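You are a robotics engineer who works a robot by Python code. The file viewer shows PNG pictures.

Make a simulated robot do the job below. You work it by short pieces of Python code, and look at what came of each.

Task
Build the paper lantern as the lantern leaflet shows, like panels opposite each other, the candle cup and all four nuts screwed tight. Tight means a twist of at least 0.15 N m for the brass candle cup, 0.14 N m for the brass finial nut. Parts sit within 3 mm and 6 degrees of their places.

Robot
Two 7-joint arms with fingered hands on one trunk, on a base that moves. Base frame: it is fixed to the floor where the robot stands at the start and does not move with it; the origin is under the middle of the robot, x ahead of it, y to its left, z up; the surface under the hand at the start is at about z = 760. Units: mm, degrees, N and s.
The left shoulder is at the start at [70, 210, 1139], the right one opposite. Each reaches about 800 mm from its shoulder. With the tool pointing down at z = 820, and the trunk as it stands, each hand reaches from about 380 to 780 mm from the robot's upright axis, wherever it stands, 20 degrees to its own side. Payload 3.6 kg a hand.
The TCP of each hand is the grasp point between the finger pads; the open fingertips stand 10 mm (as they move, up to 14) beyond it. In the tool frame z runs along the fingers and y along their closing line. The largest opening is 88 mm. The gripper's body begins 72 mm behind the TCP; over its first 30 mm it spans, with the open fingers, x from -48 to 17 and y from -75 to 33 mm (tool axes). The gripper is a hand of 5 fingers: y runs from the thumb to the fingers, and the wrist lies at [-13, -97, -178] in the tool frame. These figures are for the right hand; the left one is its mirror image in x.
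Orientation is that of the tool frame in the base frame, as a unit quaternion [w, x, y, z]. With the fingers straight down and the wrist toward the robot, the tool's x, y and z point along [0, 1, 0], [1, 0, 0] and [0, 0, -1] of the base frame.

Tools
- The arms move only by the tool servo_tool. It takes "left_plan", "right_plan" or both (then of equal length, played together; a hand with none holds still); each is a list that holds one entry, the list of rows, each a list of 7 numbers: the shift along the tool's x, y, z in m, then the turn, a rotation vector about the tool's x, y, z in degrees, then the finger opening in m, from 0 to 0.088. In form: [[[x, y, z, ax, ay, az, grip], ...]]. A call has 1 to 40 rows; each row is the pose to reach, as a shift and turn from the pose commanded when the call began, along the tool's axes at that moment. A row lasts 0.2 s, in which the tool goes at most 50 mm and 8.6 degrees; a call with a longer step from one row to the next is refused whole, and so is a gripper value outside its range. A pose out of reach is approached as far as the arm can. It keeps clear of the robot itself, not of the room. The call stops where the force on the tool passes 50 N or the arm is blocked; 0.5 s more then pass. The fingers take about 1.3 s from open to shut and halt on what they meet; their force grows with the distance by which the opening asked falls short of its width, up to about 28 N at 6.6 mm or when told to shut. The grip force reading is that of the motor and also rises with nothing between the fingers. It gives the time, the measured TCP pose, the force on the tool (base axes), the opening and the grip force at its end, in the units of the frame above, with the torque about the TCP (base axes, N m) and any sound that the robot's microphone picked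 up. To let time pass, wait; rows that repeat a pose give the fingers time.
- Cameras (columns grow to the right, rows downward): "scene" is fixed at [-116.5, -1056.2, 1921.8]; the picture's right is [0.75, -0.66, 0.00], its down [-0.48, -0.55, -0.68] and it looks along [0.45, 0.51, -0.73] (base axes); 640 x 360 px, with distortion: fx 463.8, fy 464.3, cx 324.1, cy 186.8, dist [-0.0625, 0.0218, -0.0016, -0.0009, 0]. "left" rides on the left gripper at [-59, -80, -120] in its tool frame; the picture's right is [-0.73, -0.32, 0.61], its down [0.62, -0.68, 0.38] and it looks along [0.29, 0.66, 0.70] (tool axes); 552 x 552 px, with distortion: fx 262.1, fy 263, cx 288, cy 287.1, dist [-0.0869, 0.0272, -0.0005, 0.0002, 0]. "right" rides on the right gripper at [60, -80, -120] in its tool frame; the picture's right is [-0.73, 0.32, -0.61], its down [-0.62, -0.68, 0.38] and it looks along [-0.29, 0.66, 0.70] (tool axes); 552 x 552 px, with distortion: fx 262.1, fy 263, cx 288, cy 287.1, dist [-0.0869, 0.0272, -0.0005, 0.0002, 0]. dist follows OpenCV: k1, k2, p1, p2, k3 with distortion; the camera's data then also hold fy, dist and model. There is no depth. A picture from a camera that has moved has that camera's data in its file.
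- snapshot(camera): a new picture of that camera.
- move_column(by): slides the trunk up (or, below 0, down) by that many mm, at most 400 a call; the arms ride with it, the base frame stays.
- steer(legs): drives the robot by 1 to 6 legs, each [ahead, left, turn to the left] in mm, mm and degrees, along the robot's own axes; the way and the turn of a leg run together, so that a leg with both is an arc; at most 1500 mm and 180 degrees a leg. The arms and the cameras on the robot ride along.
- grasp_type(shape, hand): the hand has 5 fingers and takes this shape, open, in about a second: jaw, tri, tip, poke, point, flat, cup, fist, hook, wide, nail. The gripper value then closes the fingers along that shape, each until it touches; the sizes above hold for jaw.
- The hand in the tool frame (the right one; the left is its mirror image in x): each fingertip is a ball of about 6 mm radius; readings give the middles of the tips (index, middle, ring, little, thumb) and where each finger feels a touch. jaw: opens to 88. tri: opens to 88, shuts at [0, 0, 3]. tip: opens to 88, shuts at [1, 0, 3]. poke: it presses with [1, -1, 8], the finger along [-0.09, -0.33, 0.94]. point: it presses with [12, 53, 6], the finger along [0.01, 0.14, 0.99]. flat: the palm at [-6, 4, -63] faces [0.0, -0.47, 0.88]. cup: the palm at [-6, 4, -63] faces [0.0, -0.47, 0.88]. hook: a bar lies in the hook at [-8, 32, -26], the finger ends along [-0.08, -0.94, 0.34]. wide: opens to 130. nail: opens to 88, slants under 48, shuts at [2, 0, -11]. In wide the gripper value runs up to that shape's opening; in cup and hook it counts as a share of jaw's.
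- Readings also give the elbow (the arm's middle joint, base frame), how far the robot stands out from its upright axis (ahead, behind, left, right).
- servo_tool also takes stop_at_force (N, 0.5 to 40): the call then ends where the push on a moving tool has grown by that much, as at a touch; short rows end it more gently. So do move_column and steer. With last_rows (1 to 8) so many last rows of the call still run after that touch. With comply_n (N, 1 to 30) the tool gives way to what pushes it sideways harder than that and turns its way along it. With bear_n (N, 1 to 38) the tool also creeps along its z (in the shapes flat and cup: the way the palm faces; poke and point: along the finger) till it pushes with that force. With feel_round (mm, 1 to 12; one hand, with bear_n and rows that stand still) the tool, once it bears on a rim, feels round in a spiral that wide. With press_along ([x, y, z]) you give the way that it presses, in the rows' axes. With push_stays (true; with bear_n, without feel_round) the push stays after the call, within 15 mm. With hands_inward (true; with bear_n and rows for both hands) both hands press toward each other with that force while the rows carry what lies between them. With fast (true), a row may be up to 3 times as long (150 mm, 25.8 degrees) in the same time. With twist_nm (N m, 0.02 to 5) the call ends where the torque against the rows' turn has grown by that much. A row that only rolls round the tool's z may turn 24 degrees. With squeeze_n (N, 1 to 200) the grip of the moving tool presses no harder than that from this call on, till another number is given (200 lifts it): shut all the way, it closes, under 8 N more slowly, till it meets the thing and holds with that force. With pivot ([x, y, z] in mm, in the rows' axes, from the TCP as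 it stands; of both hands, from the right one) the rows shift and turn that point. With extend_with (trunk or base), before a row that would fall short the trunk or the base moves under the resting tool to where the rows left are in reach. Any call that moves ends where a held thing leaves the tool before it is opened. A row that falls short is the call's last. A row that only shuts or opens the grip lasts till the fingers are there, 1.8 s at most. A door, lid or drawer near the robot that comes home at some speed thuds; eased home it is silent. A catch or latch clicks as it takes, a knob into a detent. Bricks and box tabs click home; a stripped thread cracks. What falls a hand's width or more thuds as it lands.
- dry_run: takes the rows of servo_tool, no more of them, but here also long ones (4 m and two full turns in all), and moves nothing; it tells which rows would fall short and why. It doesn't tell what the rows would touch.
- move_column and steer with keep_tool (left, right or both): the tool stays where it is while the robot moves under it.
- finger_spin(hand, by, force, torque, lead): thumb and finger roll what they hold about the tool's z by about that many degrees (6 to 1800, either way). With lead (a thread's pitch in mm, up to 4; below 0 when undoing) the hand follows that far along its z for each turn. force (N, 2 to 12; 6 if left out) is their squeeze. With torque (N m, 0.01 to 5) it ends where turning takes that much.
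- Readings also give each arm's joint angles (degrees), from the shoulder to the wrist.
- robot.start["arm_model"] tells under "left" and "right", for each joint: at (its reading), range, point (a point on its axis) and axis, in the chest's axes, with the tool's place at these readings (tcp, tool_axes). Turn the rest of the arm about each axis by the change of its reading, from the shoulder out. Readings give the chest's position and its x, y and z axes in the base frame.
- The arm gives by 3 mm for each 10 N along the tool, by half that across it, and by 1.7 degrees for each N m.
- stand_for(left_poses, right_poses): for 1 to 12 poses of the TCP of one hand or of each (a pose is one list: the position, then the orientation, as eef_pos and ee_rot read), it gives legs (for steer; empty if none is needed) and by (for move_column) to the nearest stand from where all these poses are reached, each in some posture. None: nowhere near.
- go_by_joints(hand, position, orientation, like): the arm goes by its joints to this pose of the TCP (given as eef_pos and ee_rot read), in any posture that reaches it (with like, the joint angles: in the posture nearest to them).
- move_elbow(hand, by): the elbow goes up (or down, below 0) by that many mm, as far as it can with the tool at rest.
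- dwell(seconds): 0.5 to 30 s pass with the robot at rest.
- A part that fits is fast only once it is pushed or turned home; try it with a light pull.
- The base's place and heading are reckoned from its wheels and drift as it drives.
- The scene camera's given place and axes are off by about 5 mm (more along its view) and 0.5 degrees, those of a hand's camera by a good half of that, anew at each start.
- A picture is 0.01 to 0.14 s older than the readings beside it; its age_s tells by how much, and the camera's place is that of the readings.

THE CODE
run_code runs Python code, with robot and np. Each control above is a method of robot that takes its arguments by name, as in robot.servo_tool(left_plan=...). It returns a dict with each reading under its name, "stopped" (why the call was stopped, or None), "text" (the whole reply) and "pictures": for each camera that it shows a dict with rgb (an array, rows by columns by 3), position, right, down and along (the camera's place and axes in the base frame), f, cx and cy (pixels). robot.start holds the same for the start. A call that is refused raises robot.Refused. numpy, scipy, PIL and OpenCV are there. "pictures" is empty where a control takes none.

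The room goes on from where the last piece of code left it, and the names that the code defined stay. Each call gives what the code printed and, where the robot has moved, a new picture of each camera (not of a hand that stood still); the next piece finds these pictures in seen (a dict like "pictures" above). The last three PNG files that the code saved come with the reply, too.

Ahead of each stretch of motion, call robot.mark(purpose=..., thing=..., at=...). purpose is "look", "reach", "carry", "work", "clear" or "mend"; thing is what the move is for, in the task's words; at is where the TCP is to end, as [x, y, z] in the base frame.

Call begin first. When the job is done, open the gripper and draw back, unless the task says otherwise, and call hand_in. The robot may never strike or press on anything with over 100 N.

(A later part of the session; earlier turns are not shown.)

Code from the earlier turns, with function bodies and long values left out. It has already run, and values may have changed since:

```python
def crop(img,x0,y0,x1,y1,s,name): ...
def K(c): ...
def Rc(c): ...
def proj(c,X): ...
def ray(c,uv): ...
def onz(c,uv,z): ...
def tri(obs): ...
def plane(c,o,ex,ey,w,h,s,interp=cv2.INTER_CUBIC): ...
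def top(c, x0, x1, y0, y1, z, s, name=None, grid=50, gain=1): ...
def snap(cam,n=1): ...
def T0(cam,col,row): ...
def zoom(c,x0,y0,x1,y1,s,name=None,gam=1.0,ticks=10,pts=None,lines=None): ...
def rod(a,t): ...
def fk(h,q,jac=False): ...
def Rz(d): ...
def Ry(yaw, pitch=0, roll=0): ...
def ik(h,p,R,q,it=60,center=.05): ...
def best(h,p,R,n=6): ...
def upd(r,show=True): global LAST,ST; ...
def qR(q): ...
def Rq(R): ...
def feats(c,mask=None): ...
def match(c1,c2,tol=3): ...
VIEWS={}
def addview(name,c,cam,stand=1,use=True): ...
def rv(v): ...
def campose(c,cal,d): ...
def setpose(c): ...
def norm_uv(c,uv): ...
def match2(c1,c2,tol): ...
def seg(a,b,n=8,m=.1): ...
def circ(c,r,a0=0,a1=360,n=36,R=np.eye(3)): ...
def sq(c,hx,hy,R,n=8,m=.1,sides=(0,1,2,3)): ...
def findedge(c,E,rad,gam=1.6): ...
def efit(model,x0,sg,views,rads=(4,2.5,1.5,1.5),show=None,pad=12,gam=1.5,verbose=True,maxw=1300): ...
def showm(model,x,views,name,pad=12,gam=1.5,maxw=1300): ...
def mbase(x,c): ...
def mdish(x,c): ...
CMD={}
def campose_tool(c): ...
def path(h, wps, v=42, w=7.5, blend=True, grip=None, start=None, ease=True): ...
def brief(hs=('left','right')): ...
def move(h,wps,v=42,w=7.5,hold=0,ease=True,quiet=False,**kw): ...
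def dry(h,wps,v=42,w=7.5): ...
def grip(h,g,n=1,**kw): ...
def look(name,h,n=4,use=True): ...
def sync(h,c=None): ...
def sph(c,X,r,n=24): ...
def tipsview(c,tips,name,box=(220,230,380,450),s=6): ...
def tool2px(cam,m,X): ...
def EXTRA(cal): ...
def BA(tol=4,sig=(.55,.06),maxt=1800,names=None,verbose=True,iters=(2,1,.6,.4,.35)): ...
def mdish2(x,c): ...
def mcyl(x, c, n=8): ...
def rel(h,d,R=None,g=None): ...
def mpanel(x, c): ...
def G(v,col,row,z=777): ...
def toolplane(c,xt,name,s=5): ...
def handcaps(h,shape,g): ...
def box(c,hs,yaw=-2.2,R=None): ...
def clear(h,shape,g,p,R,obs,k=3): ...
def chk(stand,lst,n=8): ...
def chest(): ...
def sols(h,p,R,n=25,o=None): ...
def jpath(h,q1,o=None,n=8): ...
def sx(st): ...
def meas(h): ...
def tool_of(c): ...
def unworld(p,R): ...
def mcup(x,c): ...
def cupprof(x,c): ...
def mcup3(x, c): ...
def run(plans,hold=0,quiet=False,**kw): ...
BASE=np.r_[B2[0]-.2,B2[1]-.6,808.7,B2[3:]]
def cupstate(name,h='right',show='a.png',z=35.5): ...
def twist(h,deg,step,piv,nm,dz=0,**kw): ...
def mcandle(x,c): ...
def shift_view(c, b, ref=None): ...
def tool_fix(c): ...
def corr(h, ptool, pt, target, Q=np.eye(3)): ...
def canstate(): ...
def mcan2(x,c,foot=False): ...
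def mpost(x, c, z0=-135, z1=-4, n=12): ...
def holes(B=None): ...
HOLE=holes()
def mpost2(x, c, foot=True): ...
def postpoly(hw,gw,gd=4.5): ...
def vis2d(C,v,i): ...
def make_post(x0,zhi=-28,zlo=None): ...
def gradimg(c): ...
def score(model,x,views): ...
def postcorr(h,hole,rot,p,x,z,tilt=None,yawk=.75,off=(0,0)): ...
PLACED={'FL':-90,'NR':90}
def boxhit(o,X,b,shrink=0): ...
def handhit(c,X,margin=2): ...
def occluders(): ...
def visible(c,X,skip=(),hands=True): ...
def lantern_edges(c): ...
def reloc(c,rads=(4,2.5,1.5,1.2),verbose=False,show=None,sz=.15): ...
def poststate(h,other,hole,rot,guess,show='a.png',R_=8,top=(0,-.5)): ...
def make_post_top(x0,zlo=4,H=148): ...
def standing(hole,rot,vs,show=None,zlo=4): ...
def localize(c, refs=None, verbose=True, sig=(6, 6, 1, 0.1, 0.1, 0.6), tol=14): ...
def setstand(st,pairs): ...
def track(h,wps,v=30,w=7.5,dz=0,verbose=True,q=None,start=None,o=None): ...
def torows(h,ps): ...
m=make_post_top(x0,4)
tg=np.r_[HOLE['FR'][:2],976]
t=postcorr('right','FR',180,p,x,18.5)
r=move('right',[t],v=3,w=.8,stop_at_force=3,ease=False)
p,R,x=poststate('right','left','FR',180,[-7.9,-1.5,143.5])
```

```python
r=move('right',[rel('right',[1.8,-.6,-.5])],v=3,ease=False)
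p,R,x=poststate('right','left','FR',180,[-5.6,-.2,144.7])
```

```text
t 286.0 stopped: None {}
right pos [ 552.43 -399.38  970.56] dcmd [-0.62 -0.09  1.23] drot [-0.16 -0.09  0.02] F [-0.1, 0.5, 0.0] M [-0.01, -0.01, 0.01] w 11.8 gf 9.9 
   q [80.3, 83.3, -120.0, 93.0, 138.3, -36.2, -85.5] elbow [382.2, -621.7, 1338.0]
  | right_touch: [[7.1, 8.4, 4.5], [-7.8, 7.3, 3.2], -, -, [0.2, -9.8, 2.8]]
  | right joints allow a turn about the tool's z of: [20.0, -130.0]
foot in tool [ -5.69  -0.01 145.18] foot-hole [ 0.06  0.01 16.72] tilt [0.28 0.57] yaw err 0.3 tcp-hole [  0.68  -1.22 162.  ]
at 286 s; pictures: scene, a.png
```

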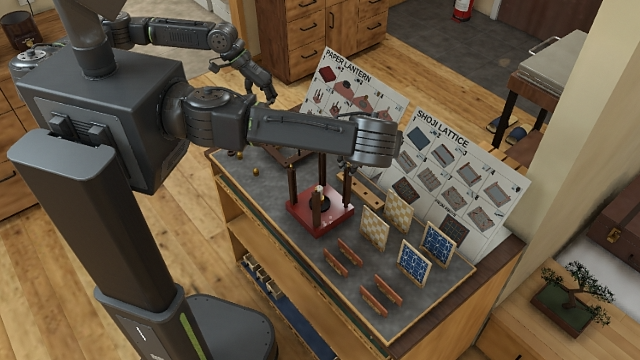

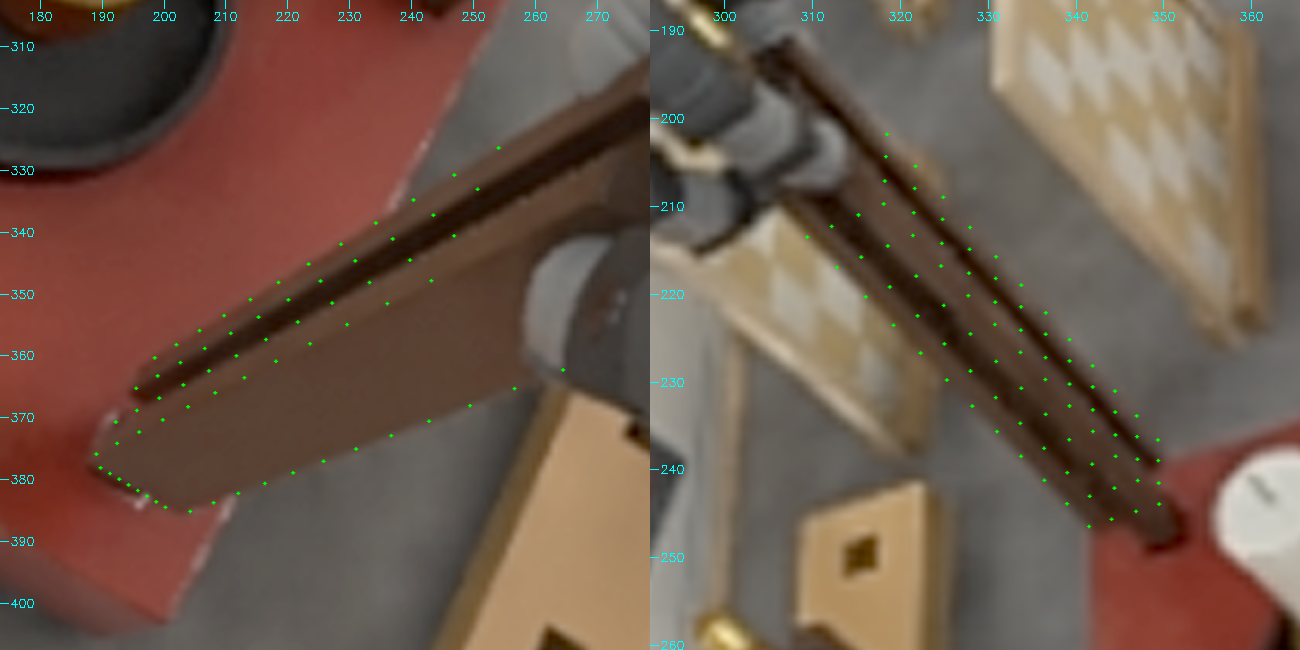

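```python
r=move('right',[rel('right',[-.3,0,-19])],v=2,ease=False,stop_at_force=3)
p,R,x=poststate('right','left','FR',180,[-5.6,-.2,144.])
```

```text
t 288.4 stopped: None {}
right pos [ 553.12 -400.99  952.66] dcmd [ 0.37 -1.69  2.33] drot [-0.16 -0.09  0.02] F [0.5, -0.6, 1.8] M [0.03, -0.02, 0.0] w 12.2 gf 10.2 
   q [76.7, 81.1, -119.6, 90.4, 142.7, -34.5, -90.2] elbow [388.5, -615.8, 1330.5]
  | right_touch: [[8.5, 7.8, 4.5], [-7.7, 8.2, 3.1], -, -, [1.1, -9.9, 3.5]]
  | right joints allow a turn about the tool's z of: [20.0, -130.0]
foot in tool [ -5.51   0.35 144.27] foot-hole [ 0.15 -0.4   1.2 ] tilt [0.42 0.46] yaw err -1.7 tcp-hole [  1.06  -2.08 145.56]
at 288 s; pictures: scene, right, a.png
```

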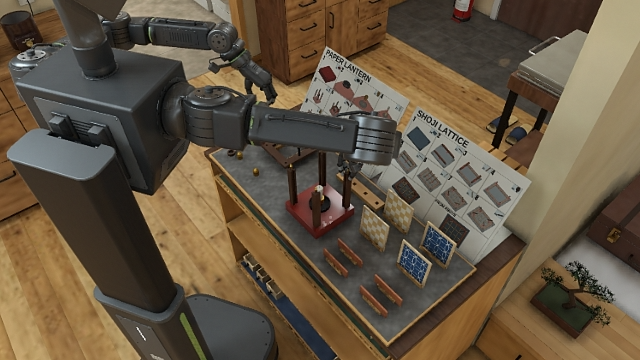

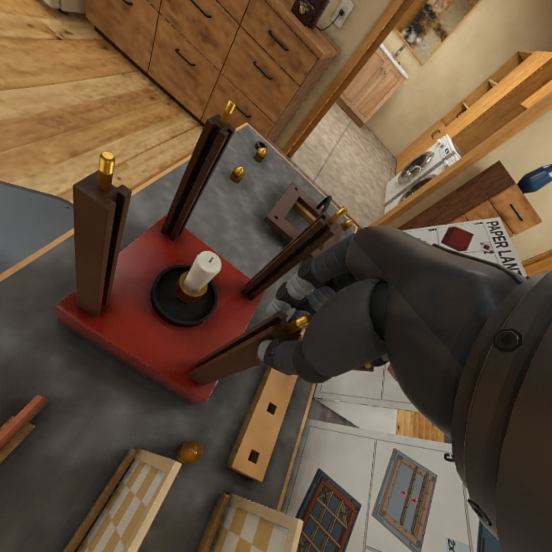

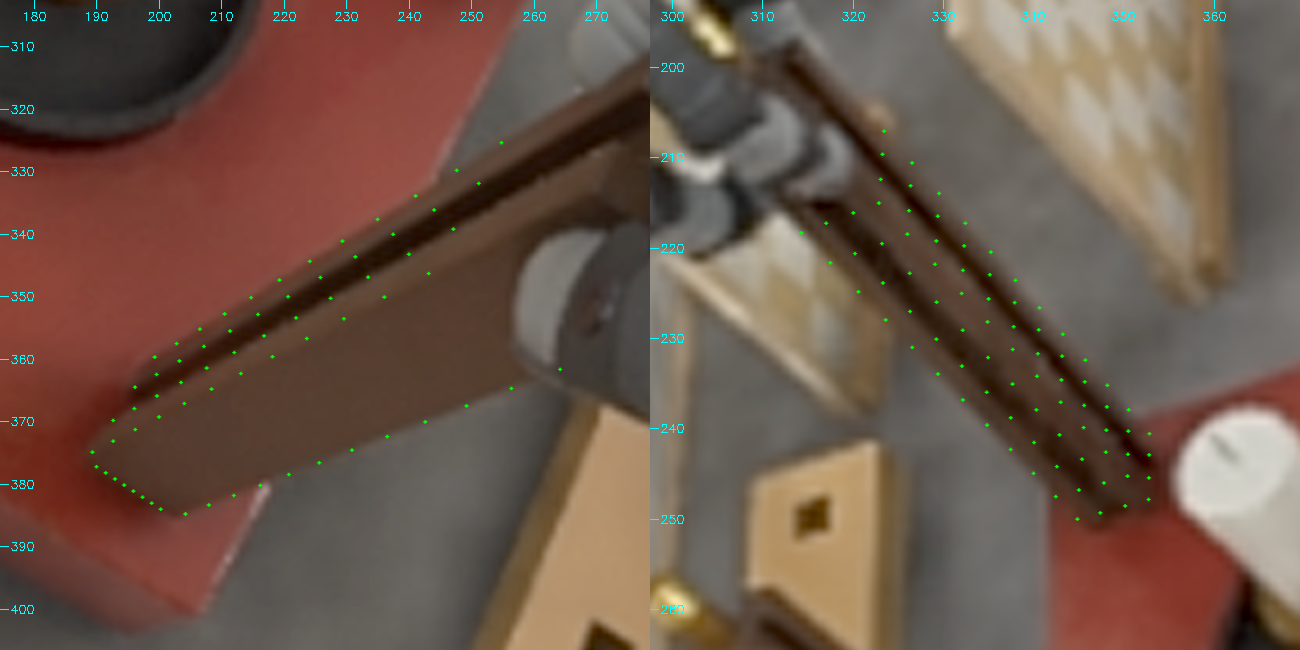

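```python
robot.mark(purpose='work',thing='post',at=list(map(float,meas('right')[0])))
r=run({'right':[rel('right',[-.5,1,0])]*4},bear_n=6)
robot.mark(purpose='clear',thing='post',at=list(map(float,meas('right')[0]+[0,0,45])))
r=run({'right':[rel('right',[0,0,1],g=34)]},squeeze_n=200)
r=move('right',[rel('right',[0,0,48])],v=14,stop_at_force=5)
vs=[reloc(look('R23','right',use=False)),reloc(look('L21','left',use=False))]
x=standing('FR',180,vs,show='a.png')
PLACED['FR']=180
```

```text
t 289.4 stopped: None {}
right pos [ 552.05 -397.77  954.26] dcmd [-0.37  0.56  0.02] drot [-0.16  0.02 -0.09] F [-0.6, -0.3, 4.7] M [0.03, 0.01, -0.02] w 12.2 gf 9.7 
   q [76.5, 80.9, -119.5, 90.4, 142.8, -34.2, -90.2] elbow [385.7, -614.8, 1328.9]
  | left_mean force: [0.11, -0.06, -0.01]
  | right_mean force: [-0.08, 0.17, 4.65]
  | right_touch: [[8.3, 7.8, 4.6], [-7.4, 8.3, 3.4], -, -, [0.9, -10.1, 2.5]]
  | right joints allow a turn about the tool's z of: [20.0, -130.0]
t 292.3 stopped: None {}
right pos [ 552.64 -398.68  952.16] dcmd [ 0.22 -0.34 -3.08] drot [-0.16  0.02 -0.09] F [-0.2, 0.2, -0.2] M [0.01, -0.02, 0.02] w 32.3 gf 0.1 
   q [76.5, 81.0, -119.4, 90.5, 142.5, -34.3, -90.0] elbow [389.9, -611.9, 1329.3]
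  | right joints allow a turn about the tool's z of: [20.0, -130.0]
t 294.8 stopped: None {}
right pos [ 553.13 -398.89  999.66] dcmd [ 0.71 -0.55 -3.58] drot [-0.16  0.02 -0.09] F [-0.4, 0.0, -0.1] M [0.0, -0.01, 0.03] w 32.3 gf 0.0 
   q [82.5, 86.9, -116.4, 96.7, 131.5, -40.0, -78.3] elbow [367.1, -633.1, 1343.4]
  | right joints allow a turn about the tool's z of: [20.0, -100.0]
FR foot-hole [ 0.04 -0.09  0.  ] top [  0.16   0.05 148.72] yaw err -0.8
at 295 s; pictures: scene, right, a.png
```

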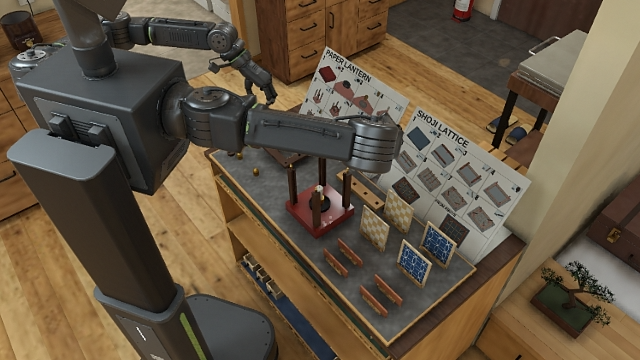

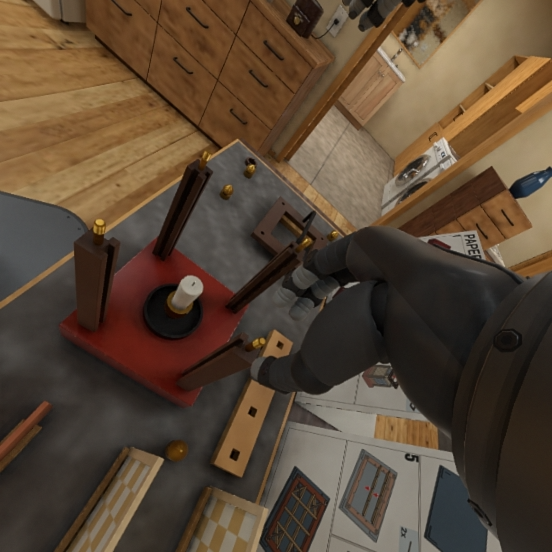

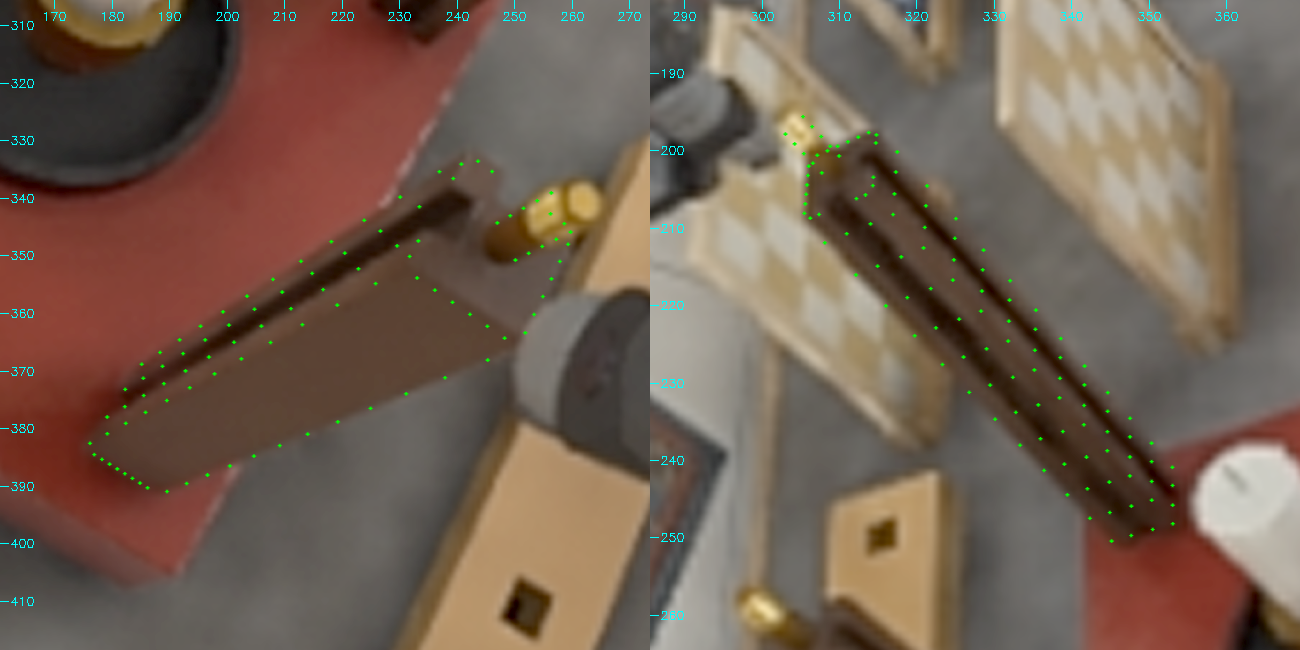

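```python
RL0={'A':(400,-518),'B':(460,-518),'C':(394,-680),'D':(454,-680)}
for n,c in VIEWS.items():
    if n.startswith('t'):continue
    out=[]
    for k,xy in RL0.items():
        X=np.r_[xy,800];d=X-c['position']
        if d@c['along']<50: continue
        uv=proj(c,X);H,Wd=c['rgb'].shape[:2]
        if 10<uv[0]<Wd-10 and 10<uv[1]<H-10: out.append((k,int(np.linalg.norm(d)),np.round(uv).astype(int).tolist()))
    if out: print(n,np.round(c['position']),out)
```

```text
R0 [ 284. -382. 1127.] [('A', 372, [242, 385]), ('B', 395, [260, 348]), ('C', 456, [324, 442]), ('D', 474, [333, 404])]
R1 [ 293. -626. 1197.] [('A', 425, [65, 296]), ('B', 444, [101, 266]), ('C', 413, [169, 370]), ('D', 432, [192, 336])]
Sc [ -111. -1058.  1921.] [('A', 1345, [334, 259]), ('B', 1369, [350, 247]), ('C', 1286, [373, 298]), ('D', 1311, [388, 285])]
Sc1 [ -111. -1058.  1921.] [('A', 1345, [334, 259]), ('B', 1369, [350, 247]), ('C', 1286, [373, 298]), ('D', 1311, [388, 285])]
Sc2 [ -111. -1058.  1921.] [('A', 1345, [334, 259]), ('B', 1369, [350, 247]), ('C', 1286, [373, 298]), ('D', 1311, [388, 285])]
L5 [ 393. -359.  961.] [('B', 235, [532, 130])]
L6 [ 390. -360.  950.] [('B', 228, [527, 118])]
L7 [ 392. -359.  936.] [('B', 220, [534, 94])]
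Sc3 [ -111. -1058.  1921.] [('A', 1345, [334, 259]), ('B', 1369, [350, 247]), ('C', 1286, [373, 298]), ('D', 1311, [388, 285])]
R2 [ 333. -855. 1143.] [('D', 403, [18, 232])]
Sc4 [ -111. -1058.  1921.] [('A', 1345, [334, 259]), ('B', 1369, [350, 247]), ('C', 1286, [373, 298]), ('D', 1311, [388, 285])]
R3 [ 571. -661. 1120.] [('B', 367, [42, 245])]
Sc5 [ -111. -1058.  1921.] [('A', 1345, [334, 259]), ('B', 1369, [350, 247]), ('C', 1286, [373, 298]), ('D', 1311, [388, 285])]
R15 [ 444. -483. 1136.] [('A', 340, [31, 503]), ('B', 338, [110, 445])]
L14 [ 398. -313. 1020.] [('A', 300, [490, 168]), ('B', 306, [419, 186]), ('C', 427, [489, 53]), ('D', 431, [428, 82])]
R16 [ 446. -484. 1135.] [('A', 340, [26, 505]), ('B', 337, [108, 446])]
Lx [ 401. -312.  996.] [('A', 284, [488, 150]), ('B', 290, [412, 171]), ('C', 417, [489, 32]), ('D', 420, [424, 66])]
Rx [ 444. -485. 1135.] [('A', 339, [30, 503]), ('B', 337, [110, 445])]
R17 [ 444. -484. 1135.] [('A', 339, [30, 503]), ('B', 337, [110, 445])]
Sc6 [ -111. -1058.  1921.] [('A', 1345, [334, 259]), ('B', 1369, [350, 247]), ('C', 1286, [373, 298]), ('D', 1311, [388, 285])]
L17 [ 504. -199. 1091.] [('A', 444, [381, 176]), ('B', 434, [351, 205]), ('C', 573, [334, 143]), ('D', 564, [311, 166])]
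R18 [ 445. -484. 1136.] [('A', 340, [28, 504]), ('B', 337, [109, 446])]
L18 [ 598. -252. 1076.] [('A', 431, [459, 129]), ('B', 407, [421, 164]), ('C', 548, [386, 101]), ('D', 529, [359, 129])]
R20 [ 485. -563. 1151.] [('B', 354, [73, 370])]
Sc7 [ -111. -1058.  1921.] [('A', 1345, [334, 259]), ('B', 1369, [350, 247]), ('C', 1286, [373, 298]), ('D', 1311, [388, 285])]
L19 [ 154.  237. 1229.] [('A', 902, [427, 66]), ('B', 920, [403, 76]), ('C', 1040, [443, 21]), ('D', 1055, [419, 34])]
R22 [ 712. -364. 1082.] [('A', 448, [356, 406]), ('B', 408, [329, 389]), ('C', 529, [369, 324]), ('D', 496, [349, 307])]
L20 [ 367.  -85. 1225.] [('A', 607, [418, 177]), ('B', 613, [388, 189]), ('C', 731, [407, 127]), ('D', 736, [382, 140])]
L21 [ 367.  -85. 1225.] [('A', 607, [418, 177]), ('B', 613, [388, 190]), ('C', 731, [407, 127]), ('D', 736, [382, 140])]
at 295 s; pictures: none, as the robot has not moved
```

```python
zoom(VIEWS['L14'],380,10,540,230,6,'a.png',1.4,20)
zoom(VIEWS['R0'],200,310,380,480,6,'b.png',1.4,20)
zoom(VIEWS['R1'],30,230,240,420,5,'c.png',1.4,20)
```

```text
at 295 s; pictures: a.png, b.png, c.png
```

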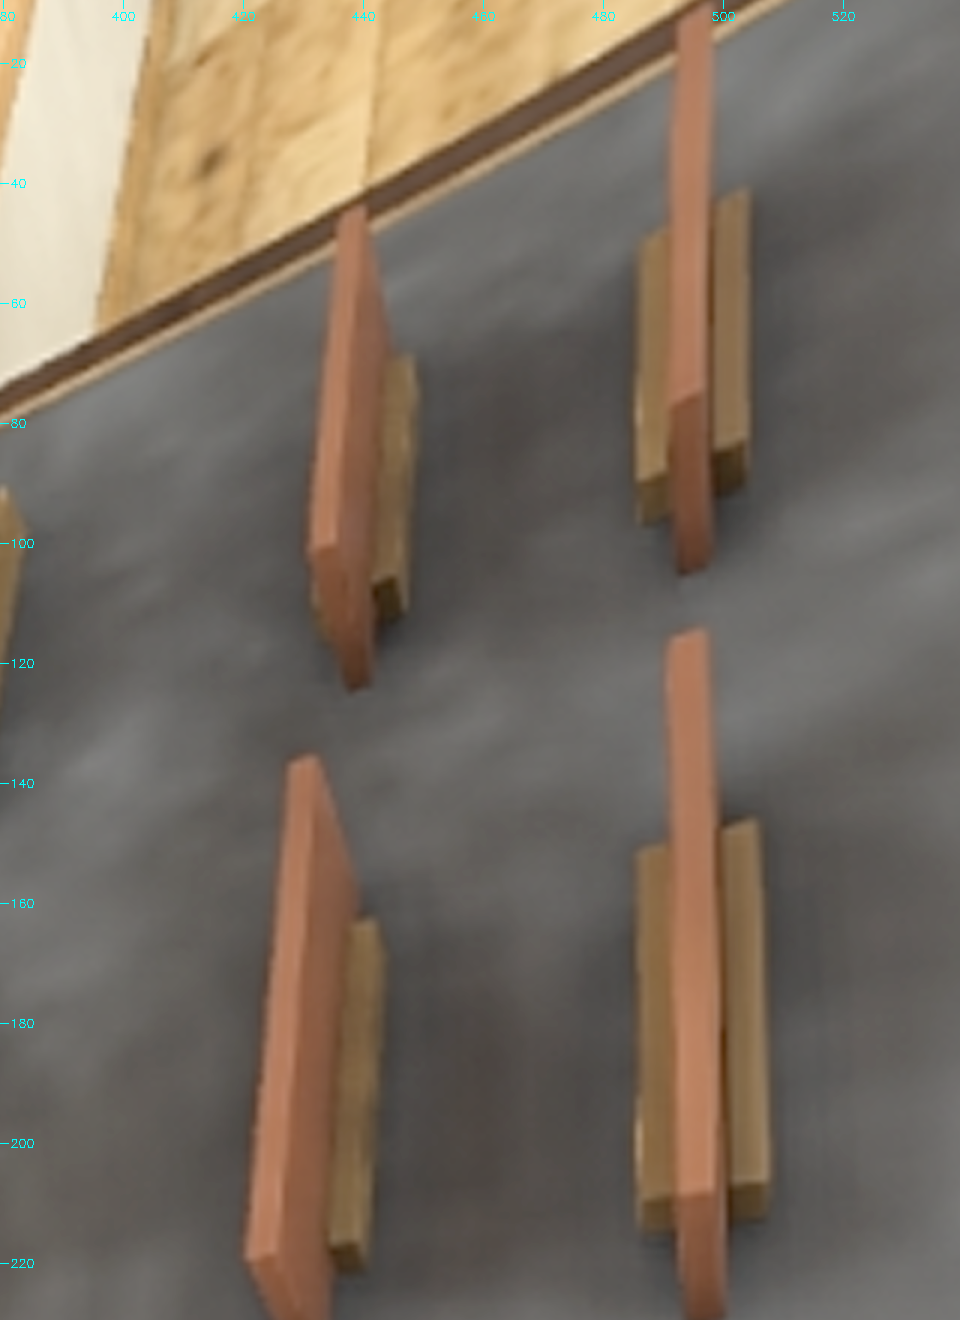

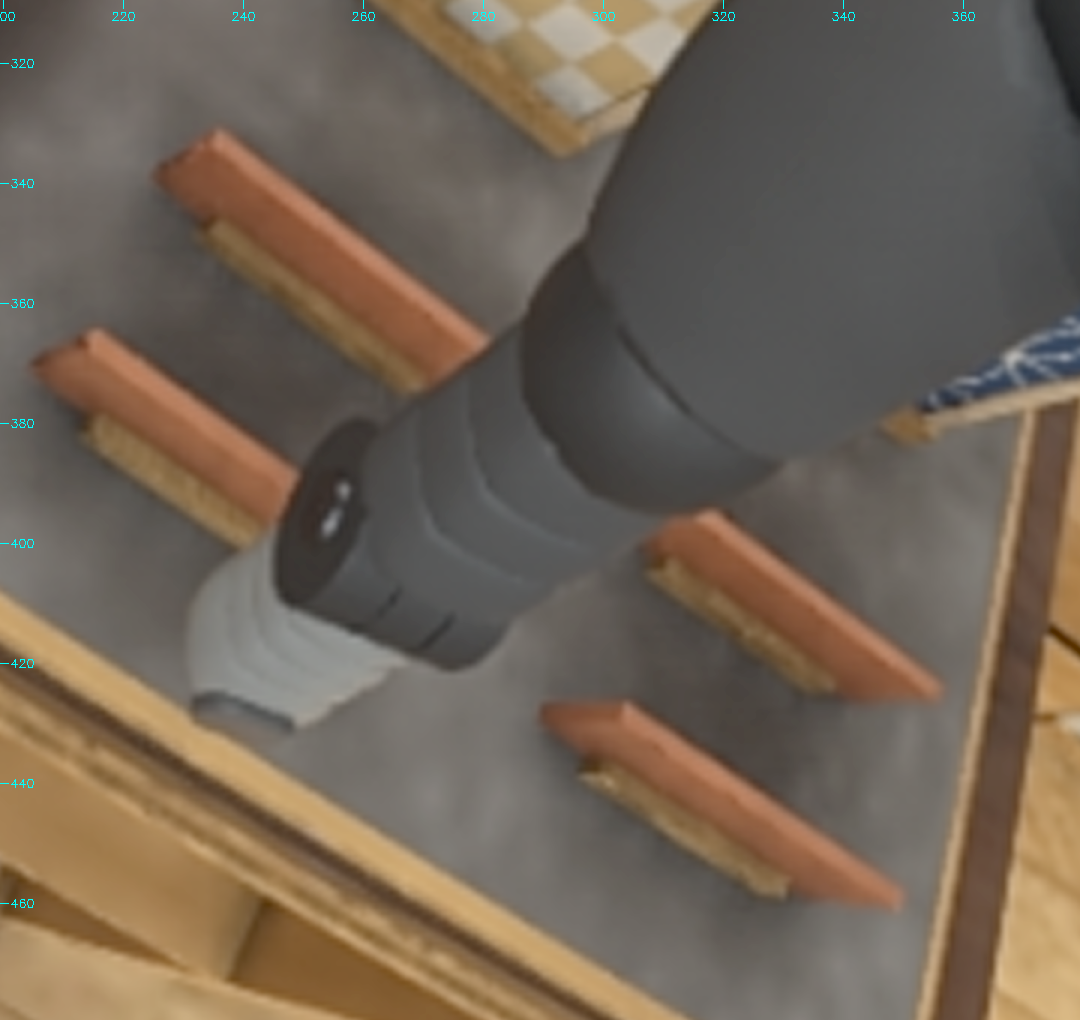

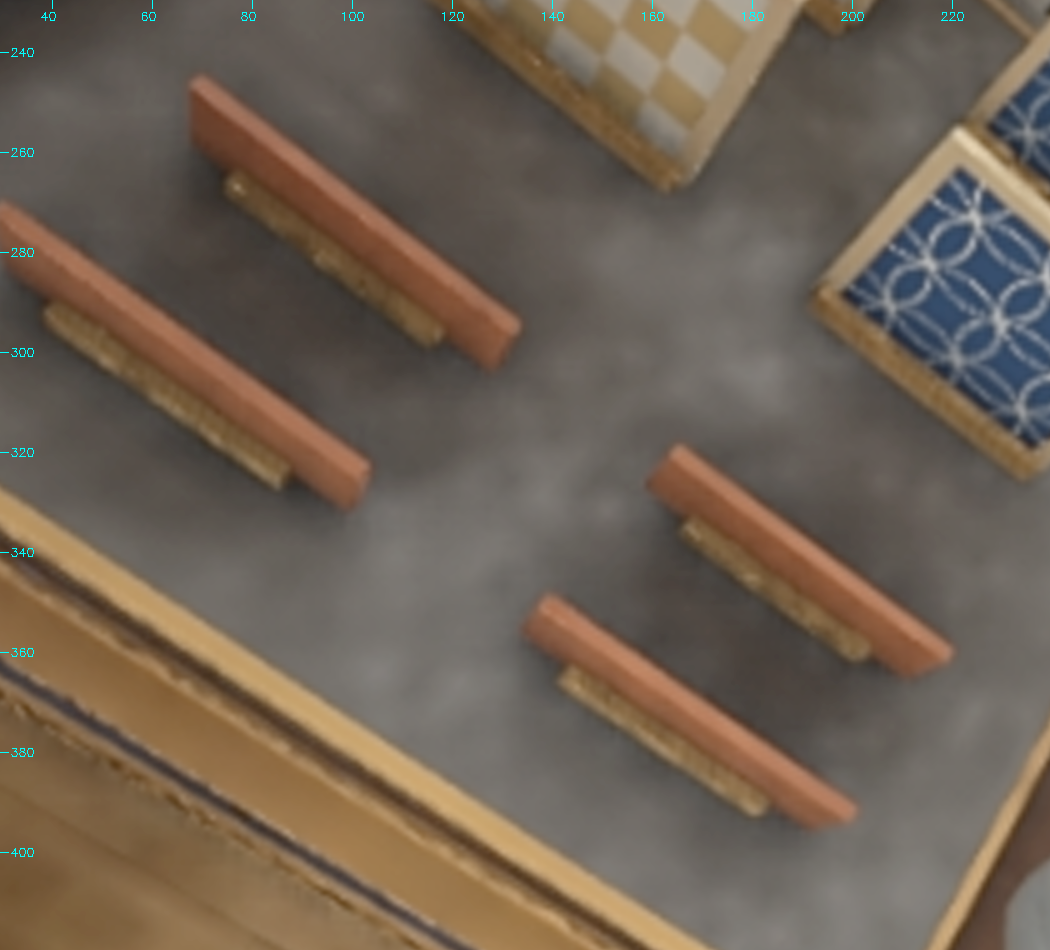

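```python
def slabR(x): return rv([x[3],x[4],0])@Rz(x[5])
def make_slab(x0,occ=True,hands=True,extra=None,n=(2,16,6),inner=True,skip=()):
    # x: bottom centre, tilt x, tilt y, yaw, half length (local y), half thickness (local x), height
    cache={}
    def edges(x):
        Rr=slabR(x);o=np.array(x[:3]);hs=np.array([x[7],x[6],x[8]/2]);cc=o+Rr[:,2]*hs[2];E=[];F=[]
        for ax in range(3):
            a,b=[i for i in range(3) if i!=ax]
            for sa in(-1,1):
                for sb in(-1,1):
                    v=np.zeros(3);v[a]=sa*hs[a];v[b]=sb*hs[b];d=np.zeros(3);d[ax]=hs[ax]
                    e=seg(cc+Rr@(v-d),cc+Rr@(v+d),n[ax],.3 if ax==0 else .06 if ax==1 else .12);E.append(e);F+=[((a,sa),(b,sb))]*len(e)
        return np.vstack(E),F,cc,Rr,hs
    def m(x,c):
        E,F,cc,Rr,hs=edges(x);k=id(c)
        if k not in cache:
            E0,F0,c0,R0_,h0=edges(x0);v=R0_.T@(c['position']-c0);L=np.linalg.norm(v)
            fv=lambda a,s:(s*v[a]-h0[a])/L
            ms=[]
            for (f1,f2) in F0:
                u1,u2=fv(*f1),fv(*f2)
                sil=(u1>0)!=(u2>0)
                ms.append(sil or (inner and min(u1,u2)>.2))
            ms=np.array(ms)
            if occ: ms&=visible(c,E0[:,:3],skip,hands)
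            for b in (extra or []): ms&=~boxhit(c['position'],E0[:,:3],b)
            uv=proj(c,E0[:,:3]);H,Wd=c['rgb'].shape[:2];ms&=(uv[:,0]>3)&(uv[:,0]<Wd-4)&(uv[:,1]>3)&(uv[:,1]<H-4)
            cache[k]=ms
        return E[cache[k]]
    return m
RAIL={}
for k,xy in RL0.items():
    x0=np.r_[xy,772.5,0,0,-2.2,52.7,2.4,32];vs=[VIEWS[n] for n in(['R1','L14','Lx','L17'])]
    C=[]
    hb=lambda x:[box(np.r_[x[:2],777],[9,33,5])]
    for dx in np.arange(-4,4.1,1):
        for dy in np.arange(-6,6.1,2):
            x=x0.copy();x[:2]+=dx,dy
            if not C: m=make_slab(x0,occ=False,extra=hb(x0))
            C.append((score(m,x,vs[:3]),x))
    x=max(C,key=lambda a:a[0])[1]
    m=make_slab(x,occ=False,extra=hb(x))
    x=efit(m,x,[3,3,1,.1,.5,1,1,.3,3],vs[:3],rads=(3,2,1.2,1.2),show='abcd'['ABCD'.index(k)]+'.png')
    RAIL[k]=x
```

```text
fit [ 396.59 -523.56  770.92   -0.01   -0.44   -2.29   51.62    2.33   38.59] sd [0.11 0.16 0.54 0.1  0.24 0.08 0.17 0.06 0.82] med res 0.17 n 114 / 129
fit [ 455.07 -523.27  772.42   -0.     -0.17   -2.21   52.56    2.33   36.99] sd [0.21 0.19 0.53 0.1  0.38 0.11 0.2  0.13 0.71] med res 0.22 n 86 / 173
fit [ 390.22 -681.82  772.81    0.02   -0.5    -2.19   51.65    2.36   36.63] sd [0.15 0.18 0.31 0.1  0.27 0.1  0.17 0.06 0.52] med res 0.19 n 111 / 120
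fit [ 450.34 -686.75  771.89   -0.03   -0.06   -2.29   54.13    0.19   28.74] sd [0.27 0.26 0.84 0.1  0.46 0.17 0.25 0.09 0.91] med res 0.16 n 71 / 127
at 295 s; pictures: b.png, c.png, d.png
```

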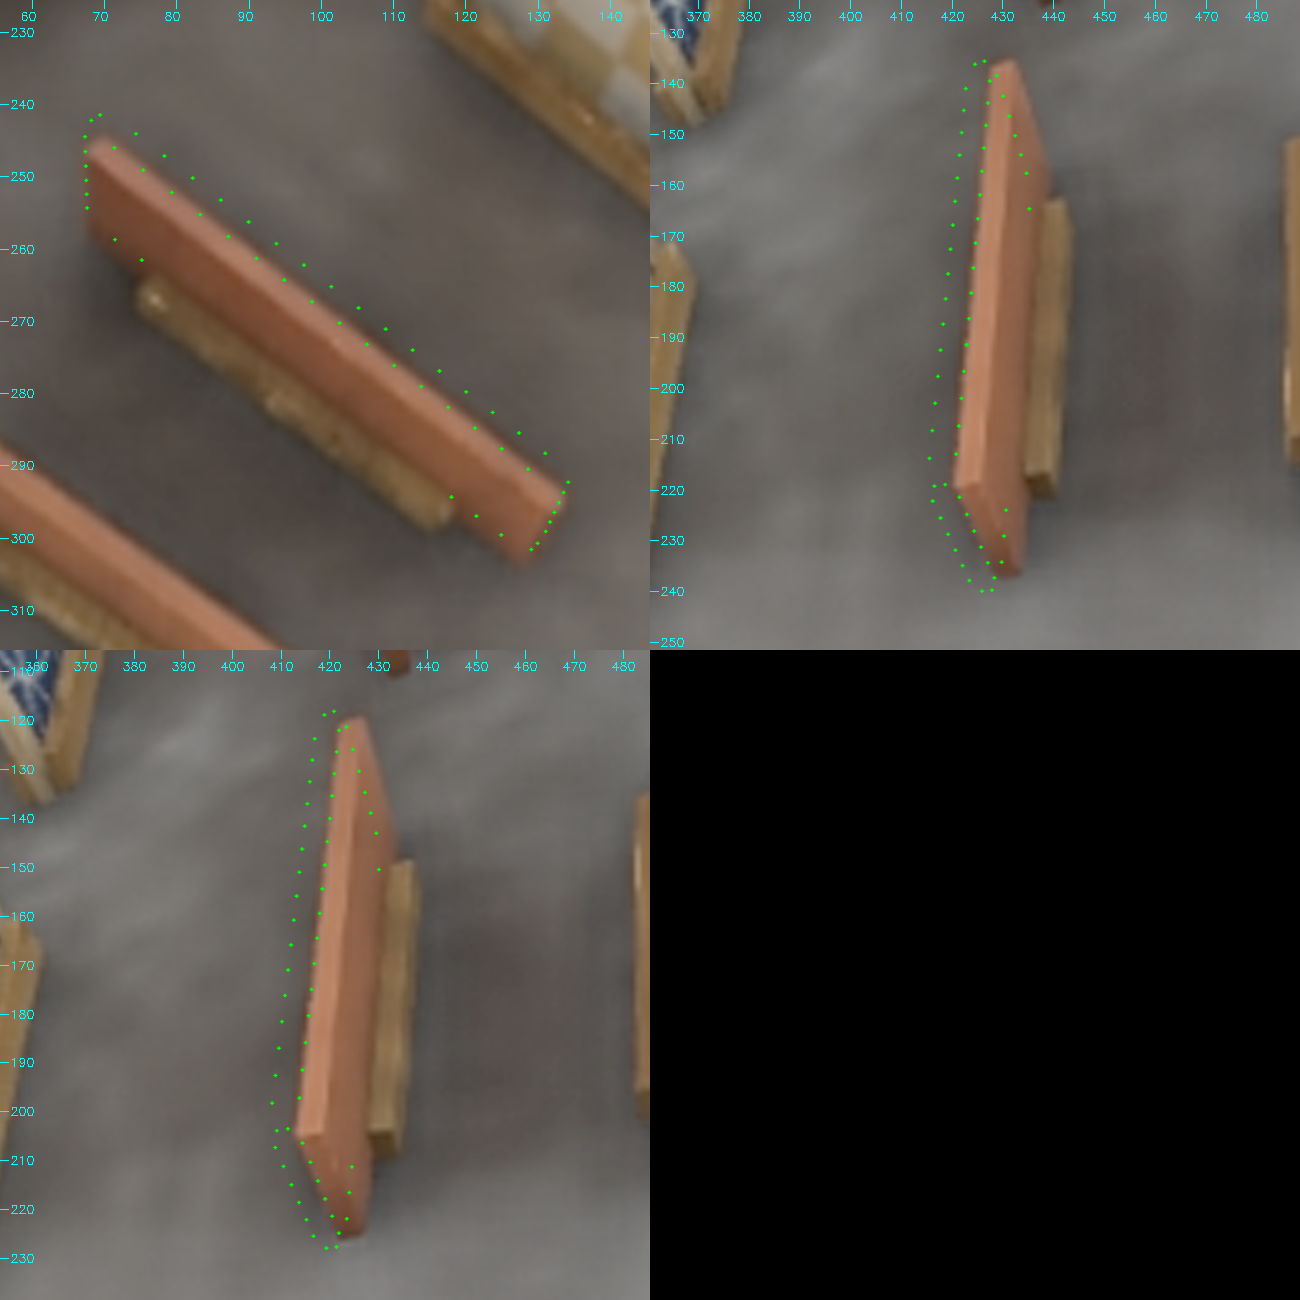

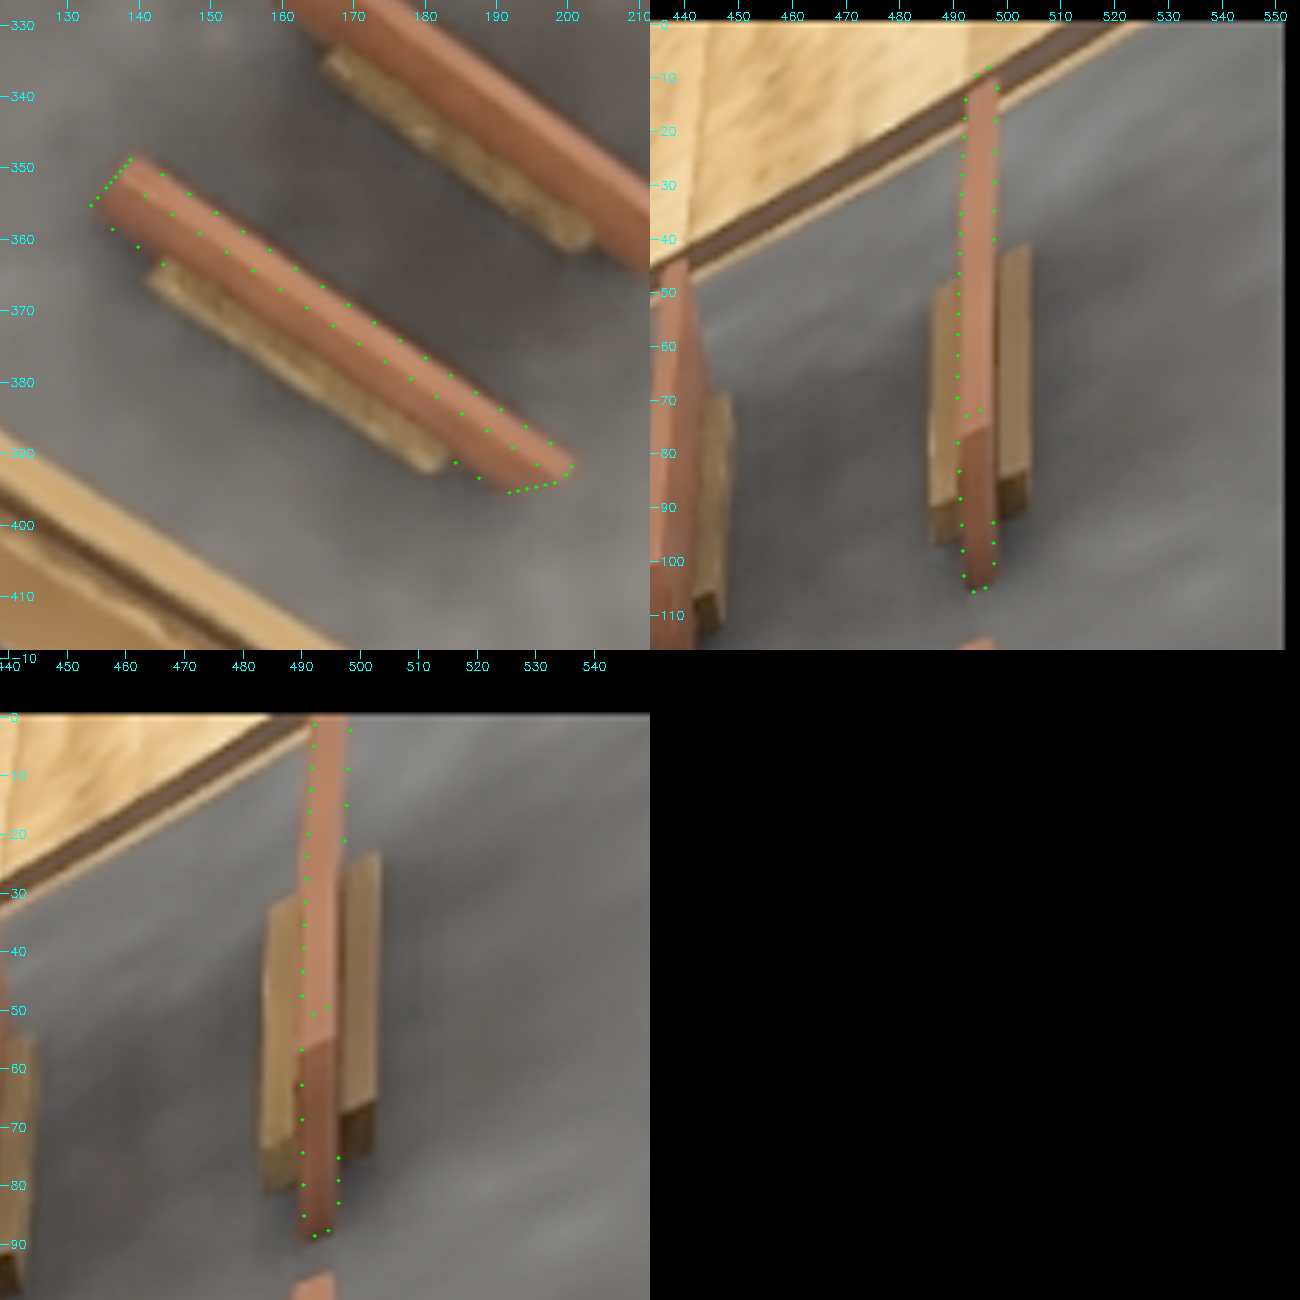

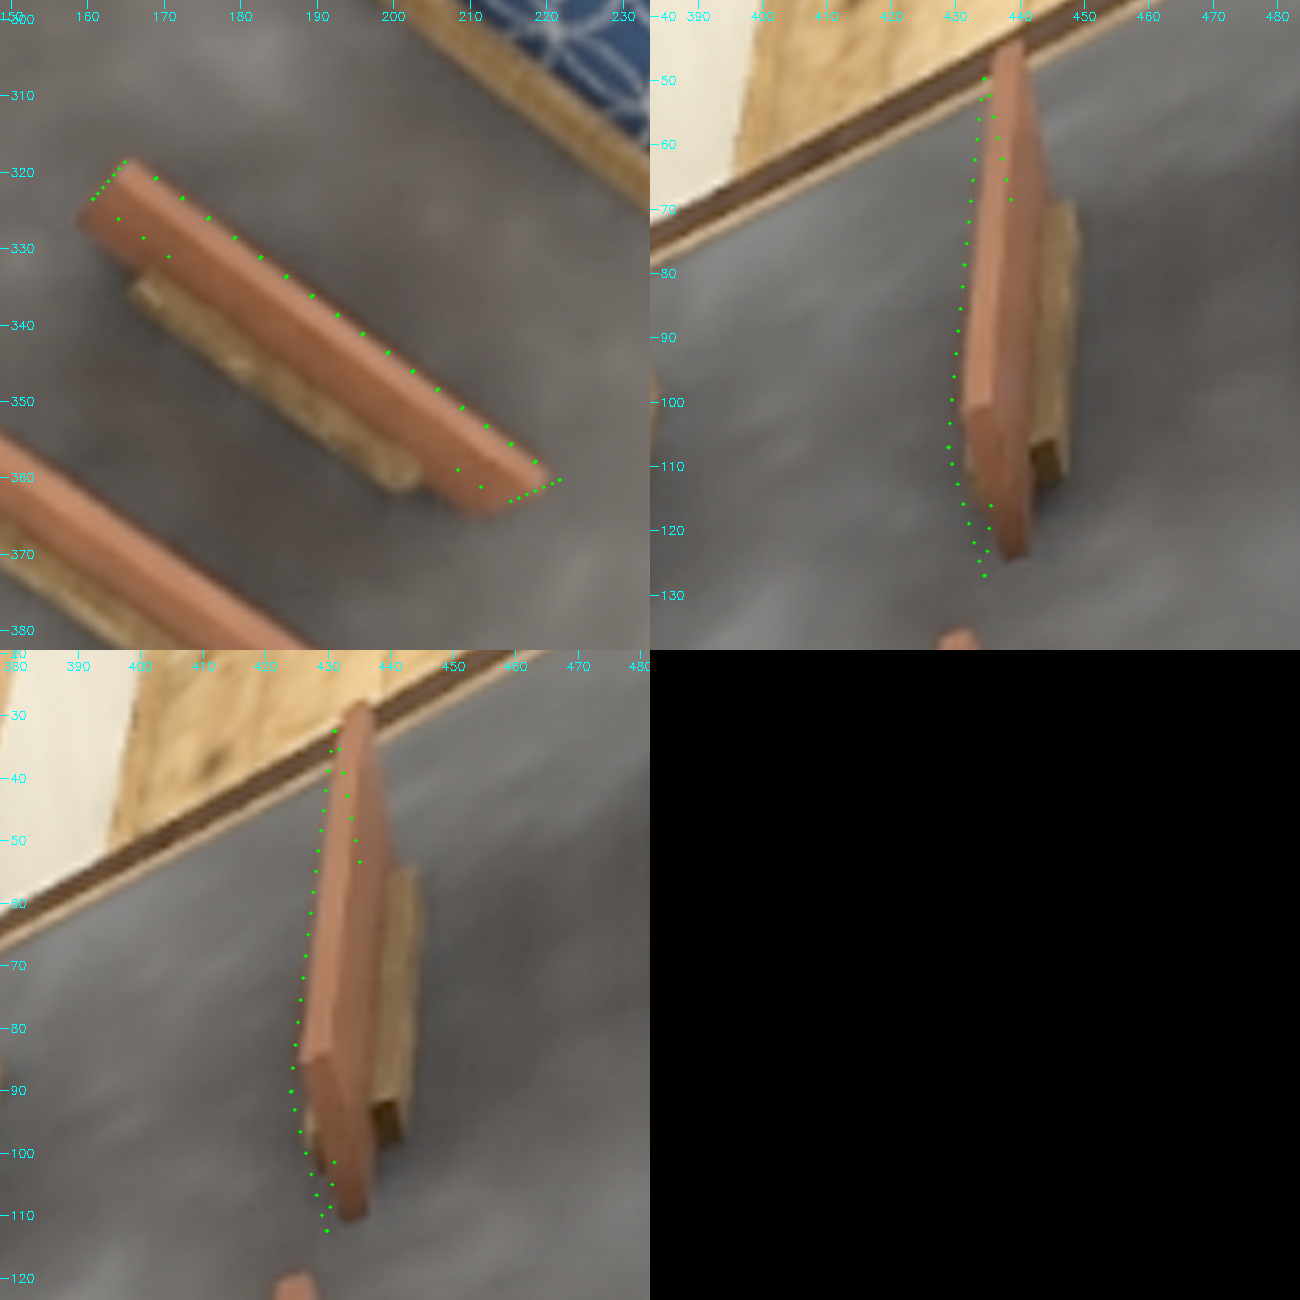

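```python
for k,xy in dict(A=(396.5,-522.5),B=(450.5,-524.5),C=(390.2,-682),D=(444.3,-684)).items():
    x=np.r_[xy,772.5,0,0,-2.2,52.3,2.4,35.5];vs=[VIEWS[n] for n in(['R1','L14','Lx'])]
    m=make_slab(x,occ=False,extra=hb(x))
    x=efit(m,x,[3,3,1,.1,.5,1,1,.3,3],vs,rads=(2.5,2,1.2,1.2),show='a.png' if k=='B' else None)
    RAIL[k]=x
LAN={k:box(HOLE[k]+[0,0,74.3],[8.6,8.6,74.3]) for k in HOLE}
LAN.update({k+'s':box(HOLE[k]+[0,0,159],[3,3,11]) for k in HOLE})
LAN['candle']=box(BASE[:3]+[0,0,39.5],[11,11,39.5]);LAN['wick']=box(BASE[:3]+[0,0,83],[1,1,4]);LAN['dish']=box(BASE[:3]+[0,0,5],[32,32,5])
SIDE=dict(front=('NL','NR'),back=('FL','FR'),left=('NL','FL'),right=('NR','FR'))
MID={s:(HOLE[a]+HOLE[b])/2 for s,(a,b) in SIDE.items()}
for s,yaw in dict(front=0,back=0,right=90,left=90).items():
    R=Ry(BASE[3]+yaw)
    for off in (0,6,12):
        print(s,off,[(z,clear('right','tri',12,MID[s]+R[:,0]*off+[0,0,z],R,LAN,1)[0]) for z in (28,45,60,80,100)])
```

```text
fit [ 396.48 -523.75  770.34   -0.02   -0.57   -2.21   51.46    2.38   40.17] sd [0.11 0.15 0.53 0.1  0.19 0.07 0.17 0.05 0.62] med res 0.18 n 120 / 129
fit [ 451.47 -525.06  771.13   -0.03   -0.09   -2.33   51.67    2.06   35.5 ] sd [0.14 0.19 0.54 0.1  0.28 0.09 0.17 0.06 0.58] med res 0.23 n 125 / 129
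fit [ 390.2  -681.76  772.79    0.01   -0.57   -2.22   51.6     2.38   36.97] sd [0.14 0.18 0.32 0.1  0.28 0.1  0.17 0.06 0.63] med res 0.17 n 110 / 119
fit [ 445.61 -684.51  772.8    -0.03   -0.04   -2.11   52.15    2.23   32.93] sd [0.14 0.16 0.38 0.1  0.31 0.11 0.14 0.07 0.47] med res 0.23 n 126 / 127
front 0 [(28, (3.2, 'NR', 'palm')), (45, (3.2, 'NR', 'palm')), (60, (3.2, 'NR', 'palm')), (80, (3.5, 'NR', 'palm')), (100, (4.4, 'NR', 'f3'))]
front 6 [(28, (4.0, 'candle', 'f1')), (45, (4.0, 'candle', 'f1')), (60, (6.6, 'candle', 'f1')), (80, (9.4, 'NR', 'palm')), (100, (9.9, 'NR', 'f3'))]
front 12 [(28, (3.9, 'candle', 'f1')), (45, (3.9, 'candle', 'f1')), (60, (6.6, 'candle', 'f1')), (80, (15.4, 'NR', 'palm')), (100, (15.5, 'NR', 'f3'))]
back 0 [(28, (-3.0, 'candle', 'thumb')), (45, (-0.8, 'candle', 'thumb')), (60, (3.2, 'FR', 'palm')), (80, (3.5, 'FR', 'palm')), (100, (4.4, 'FR', 'f3'))]
back 6 [(28, (-2.9, 'candle', 'thumb')), (45, (-0.8, 'candle', 'thumb')), (60, (9.2, 'FR', 'palm')), (80, (9.4, 'FR', 'palm')), (100, (9.9, 'FR', 'f3'))]
back 12 [(28, (-2.9, 'candle', 'thumb')), (45, (-0.8, 'candle', 'thumb')), (60, (10.0, 'candle', 'thumb')), (80, (15.4, 'FR', 'palm')), (100, (15.5, 'FR', 'f3'))]
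right 0 [(28, (3.2, 'FR', 'palm')), (45, (3.2, 'FR', 'palm')), (60, (3.2, 'FR', 'palm')), (80, (3.5, 'FR', 'palm')), (100, (4.4, 'FR', 'f3'))]
right 6 [(28, (4.0, 'candle', 'f1')), (45, (4.0, 'candle', 'f1')), (60, (6.6, 'candle', 'f1')), (80, (9.4, 'FR', 'palm')), (100, (9.9, 'FR', 'f3'))]
right 12 [(28, (3.9, 'candle', 'f1')), (45, (3.9, 'candle', 'f1')), (60, (6.6, 'candle', 'f1')), (80, (15.4, 'FR', 'palm')), (100, (15.5, 'FR', 'f3'))]
left 0 [(28, (-3.0, 'candle', 'thumb')), (45, (-0.8, 'candle', 'thumb')), (60, (3.2, 'FL', 'palm')), (80, (3.5, 'FL', 'palm')), (100, (4.4, 'FL', 'f3'))]
left 6 [(28, (-2.9, 'candle', 'thumb')), (45, (-0.8, 'candle', 'thumb')), (60, (9.2, 'FL', 'palm')), (80, (9.4, 'FL', 'palm')), (100, (9.9, 'FL', 'f3'))]
left 12 [(28, (-2.9, 'candle', 'thumb')), (45, (-0.8, 'candle', 'thumb')), (60, (10.0, 'candle', 'thumb')), (80, (15.4, 'FL', 'palm')), (100, (15.5, 'FL', 'f3'))]
at 295 s; pictures: a.png
```

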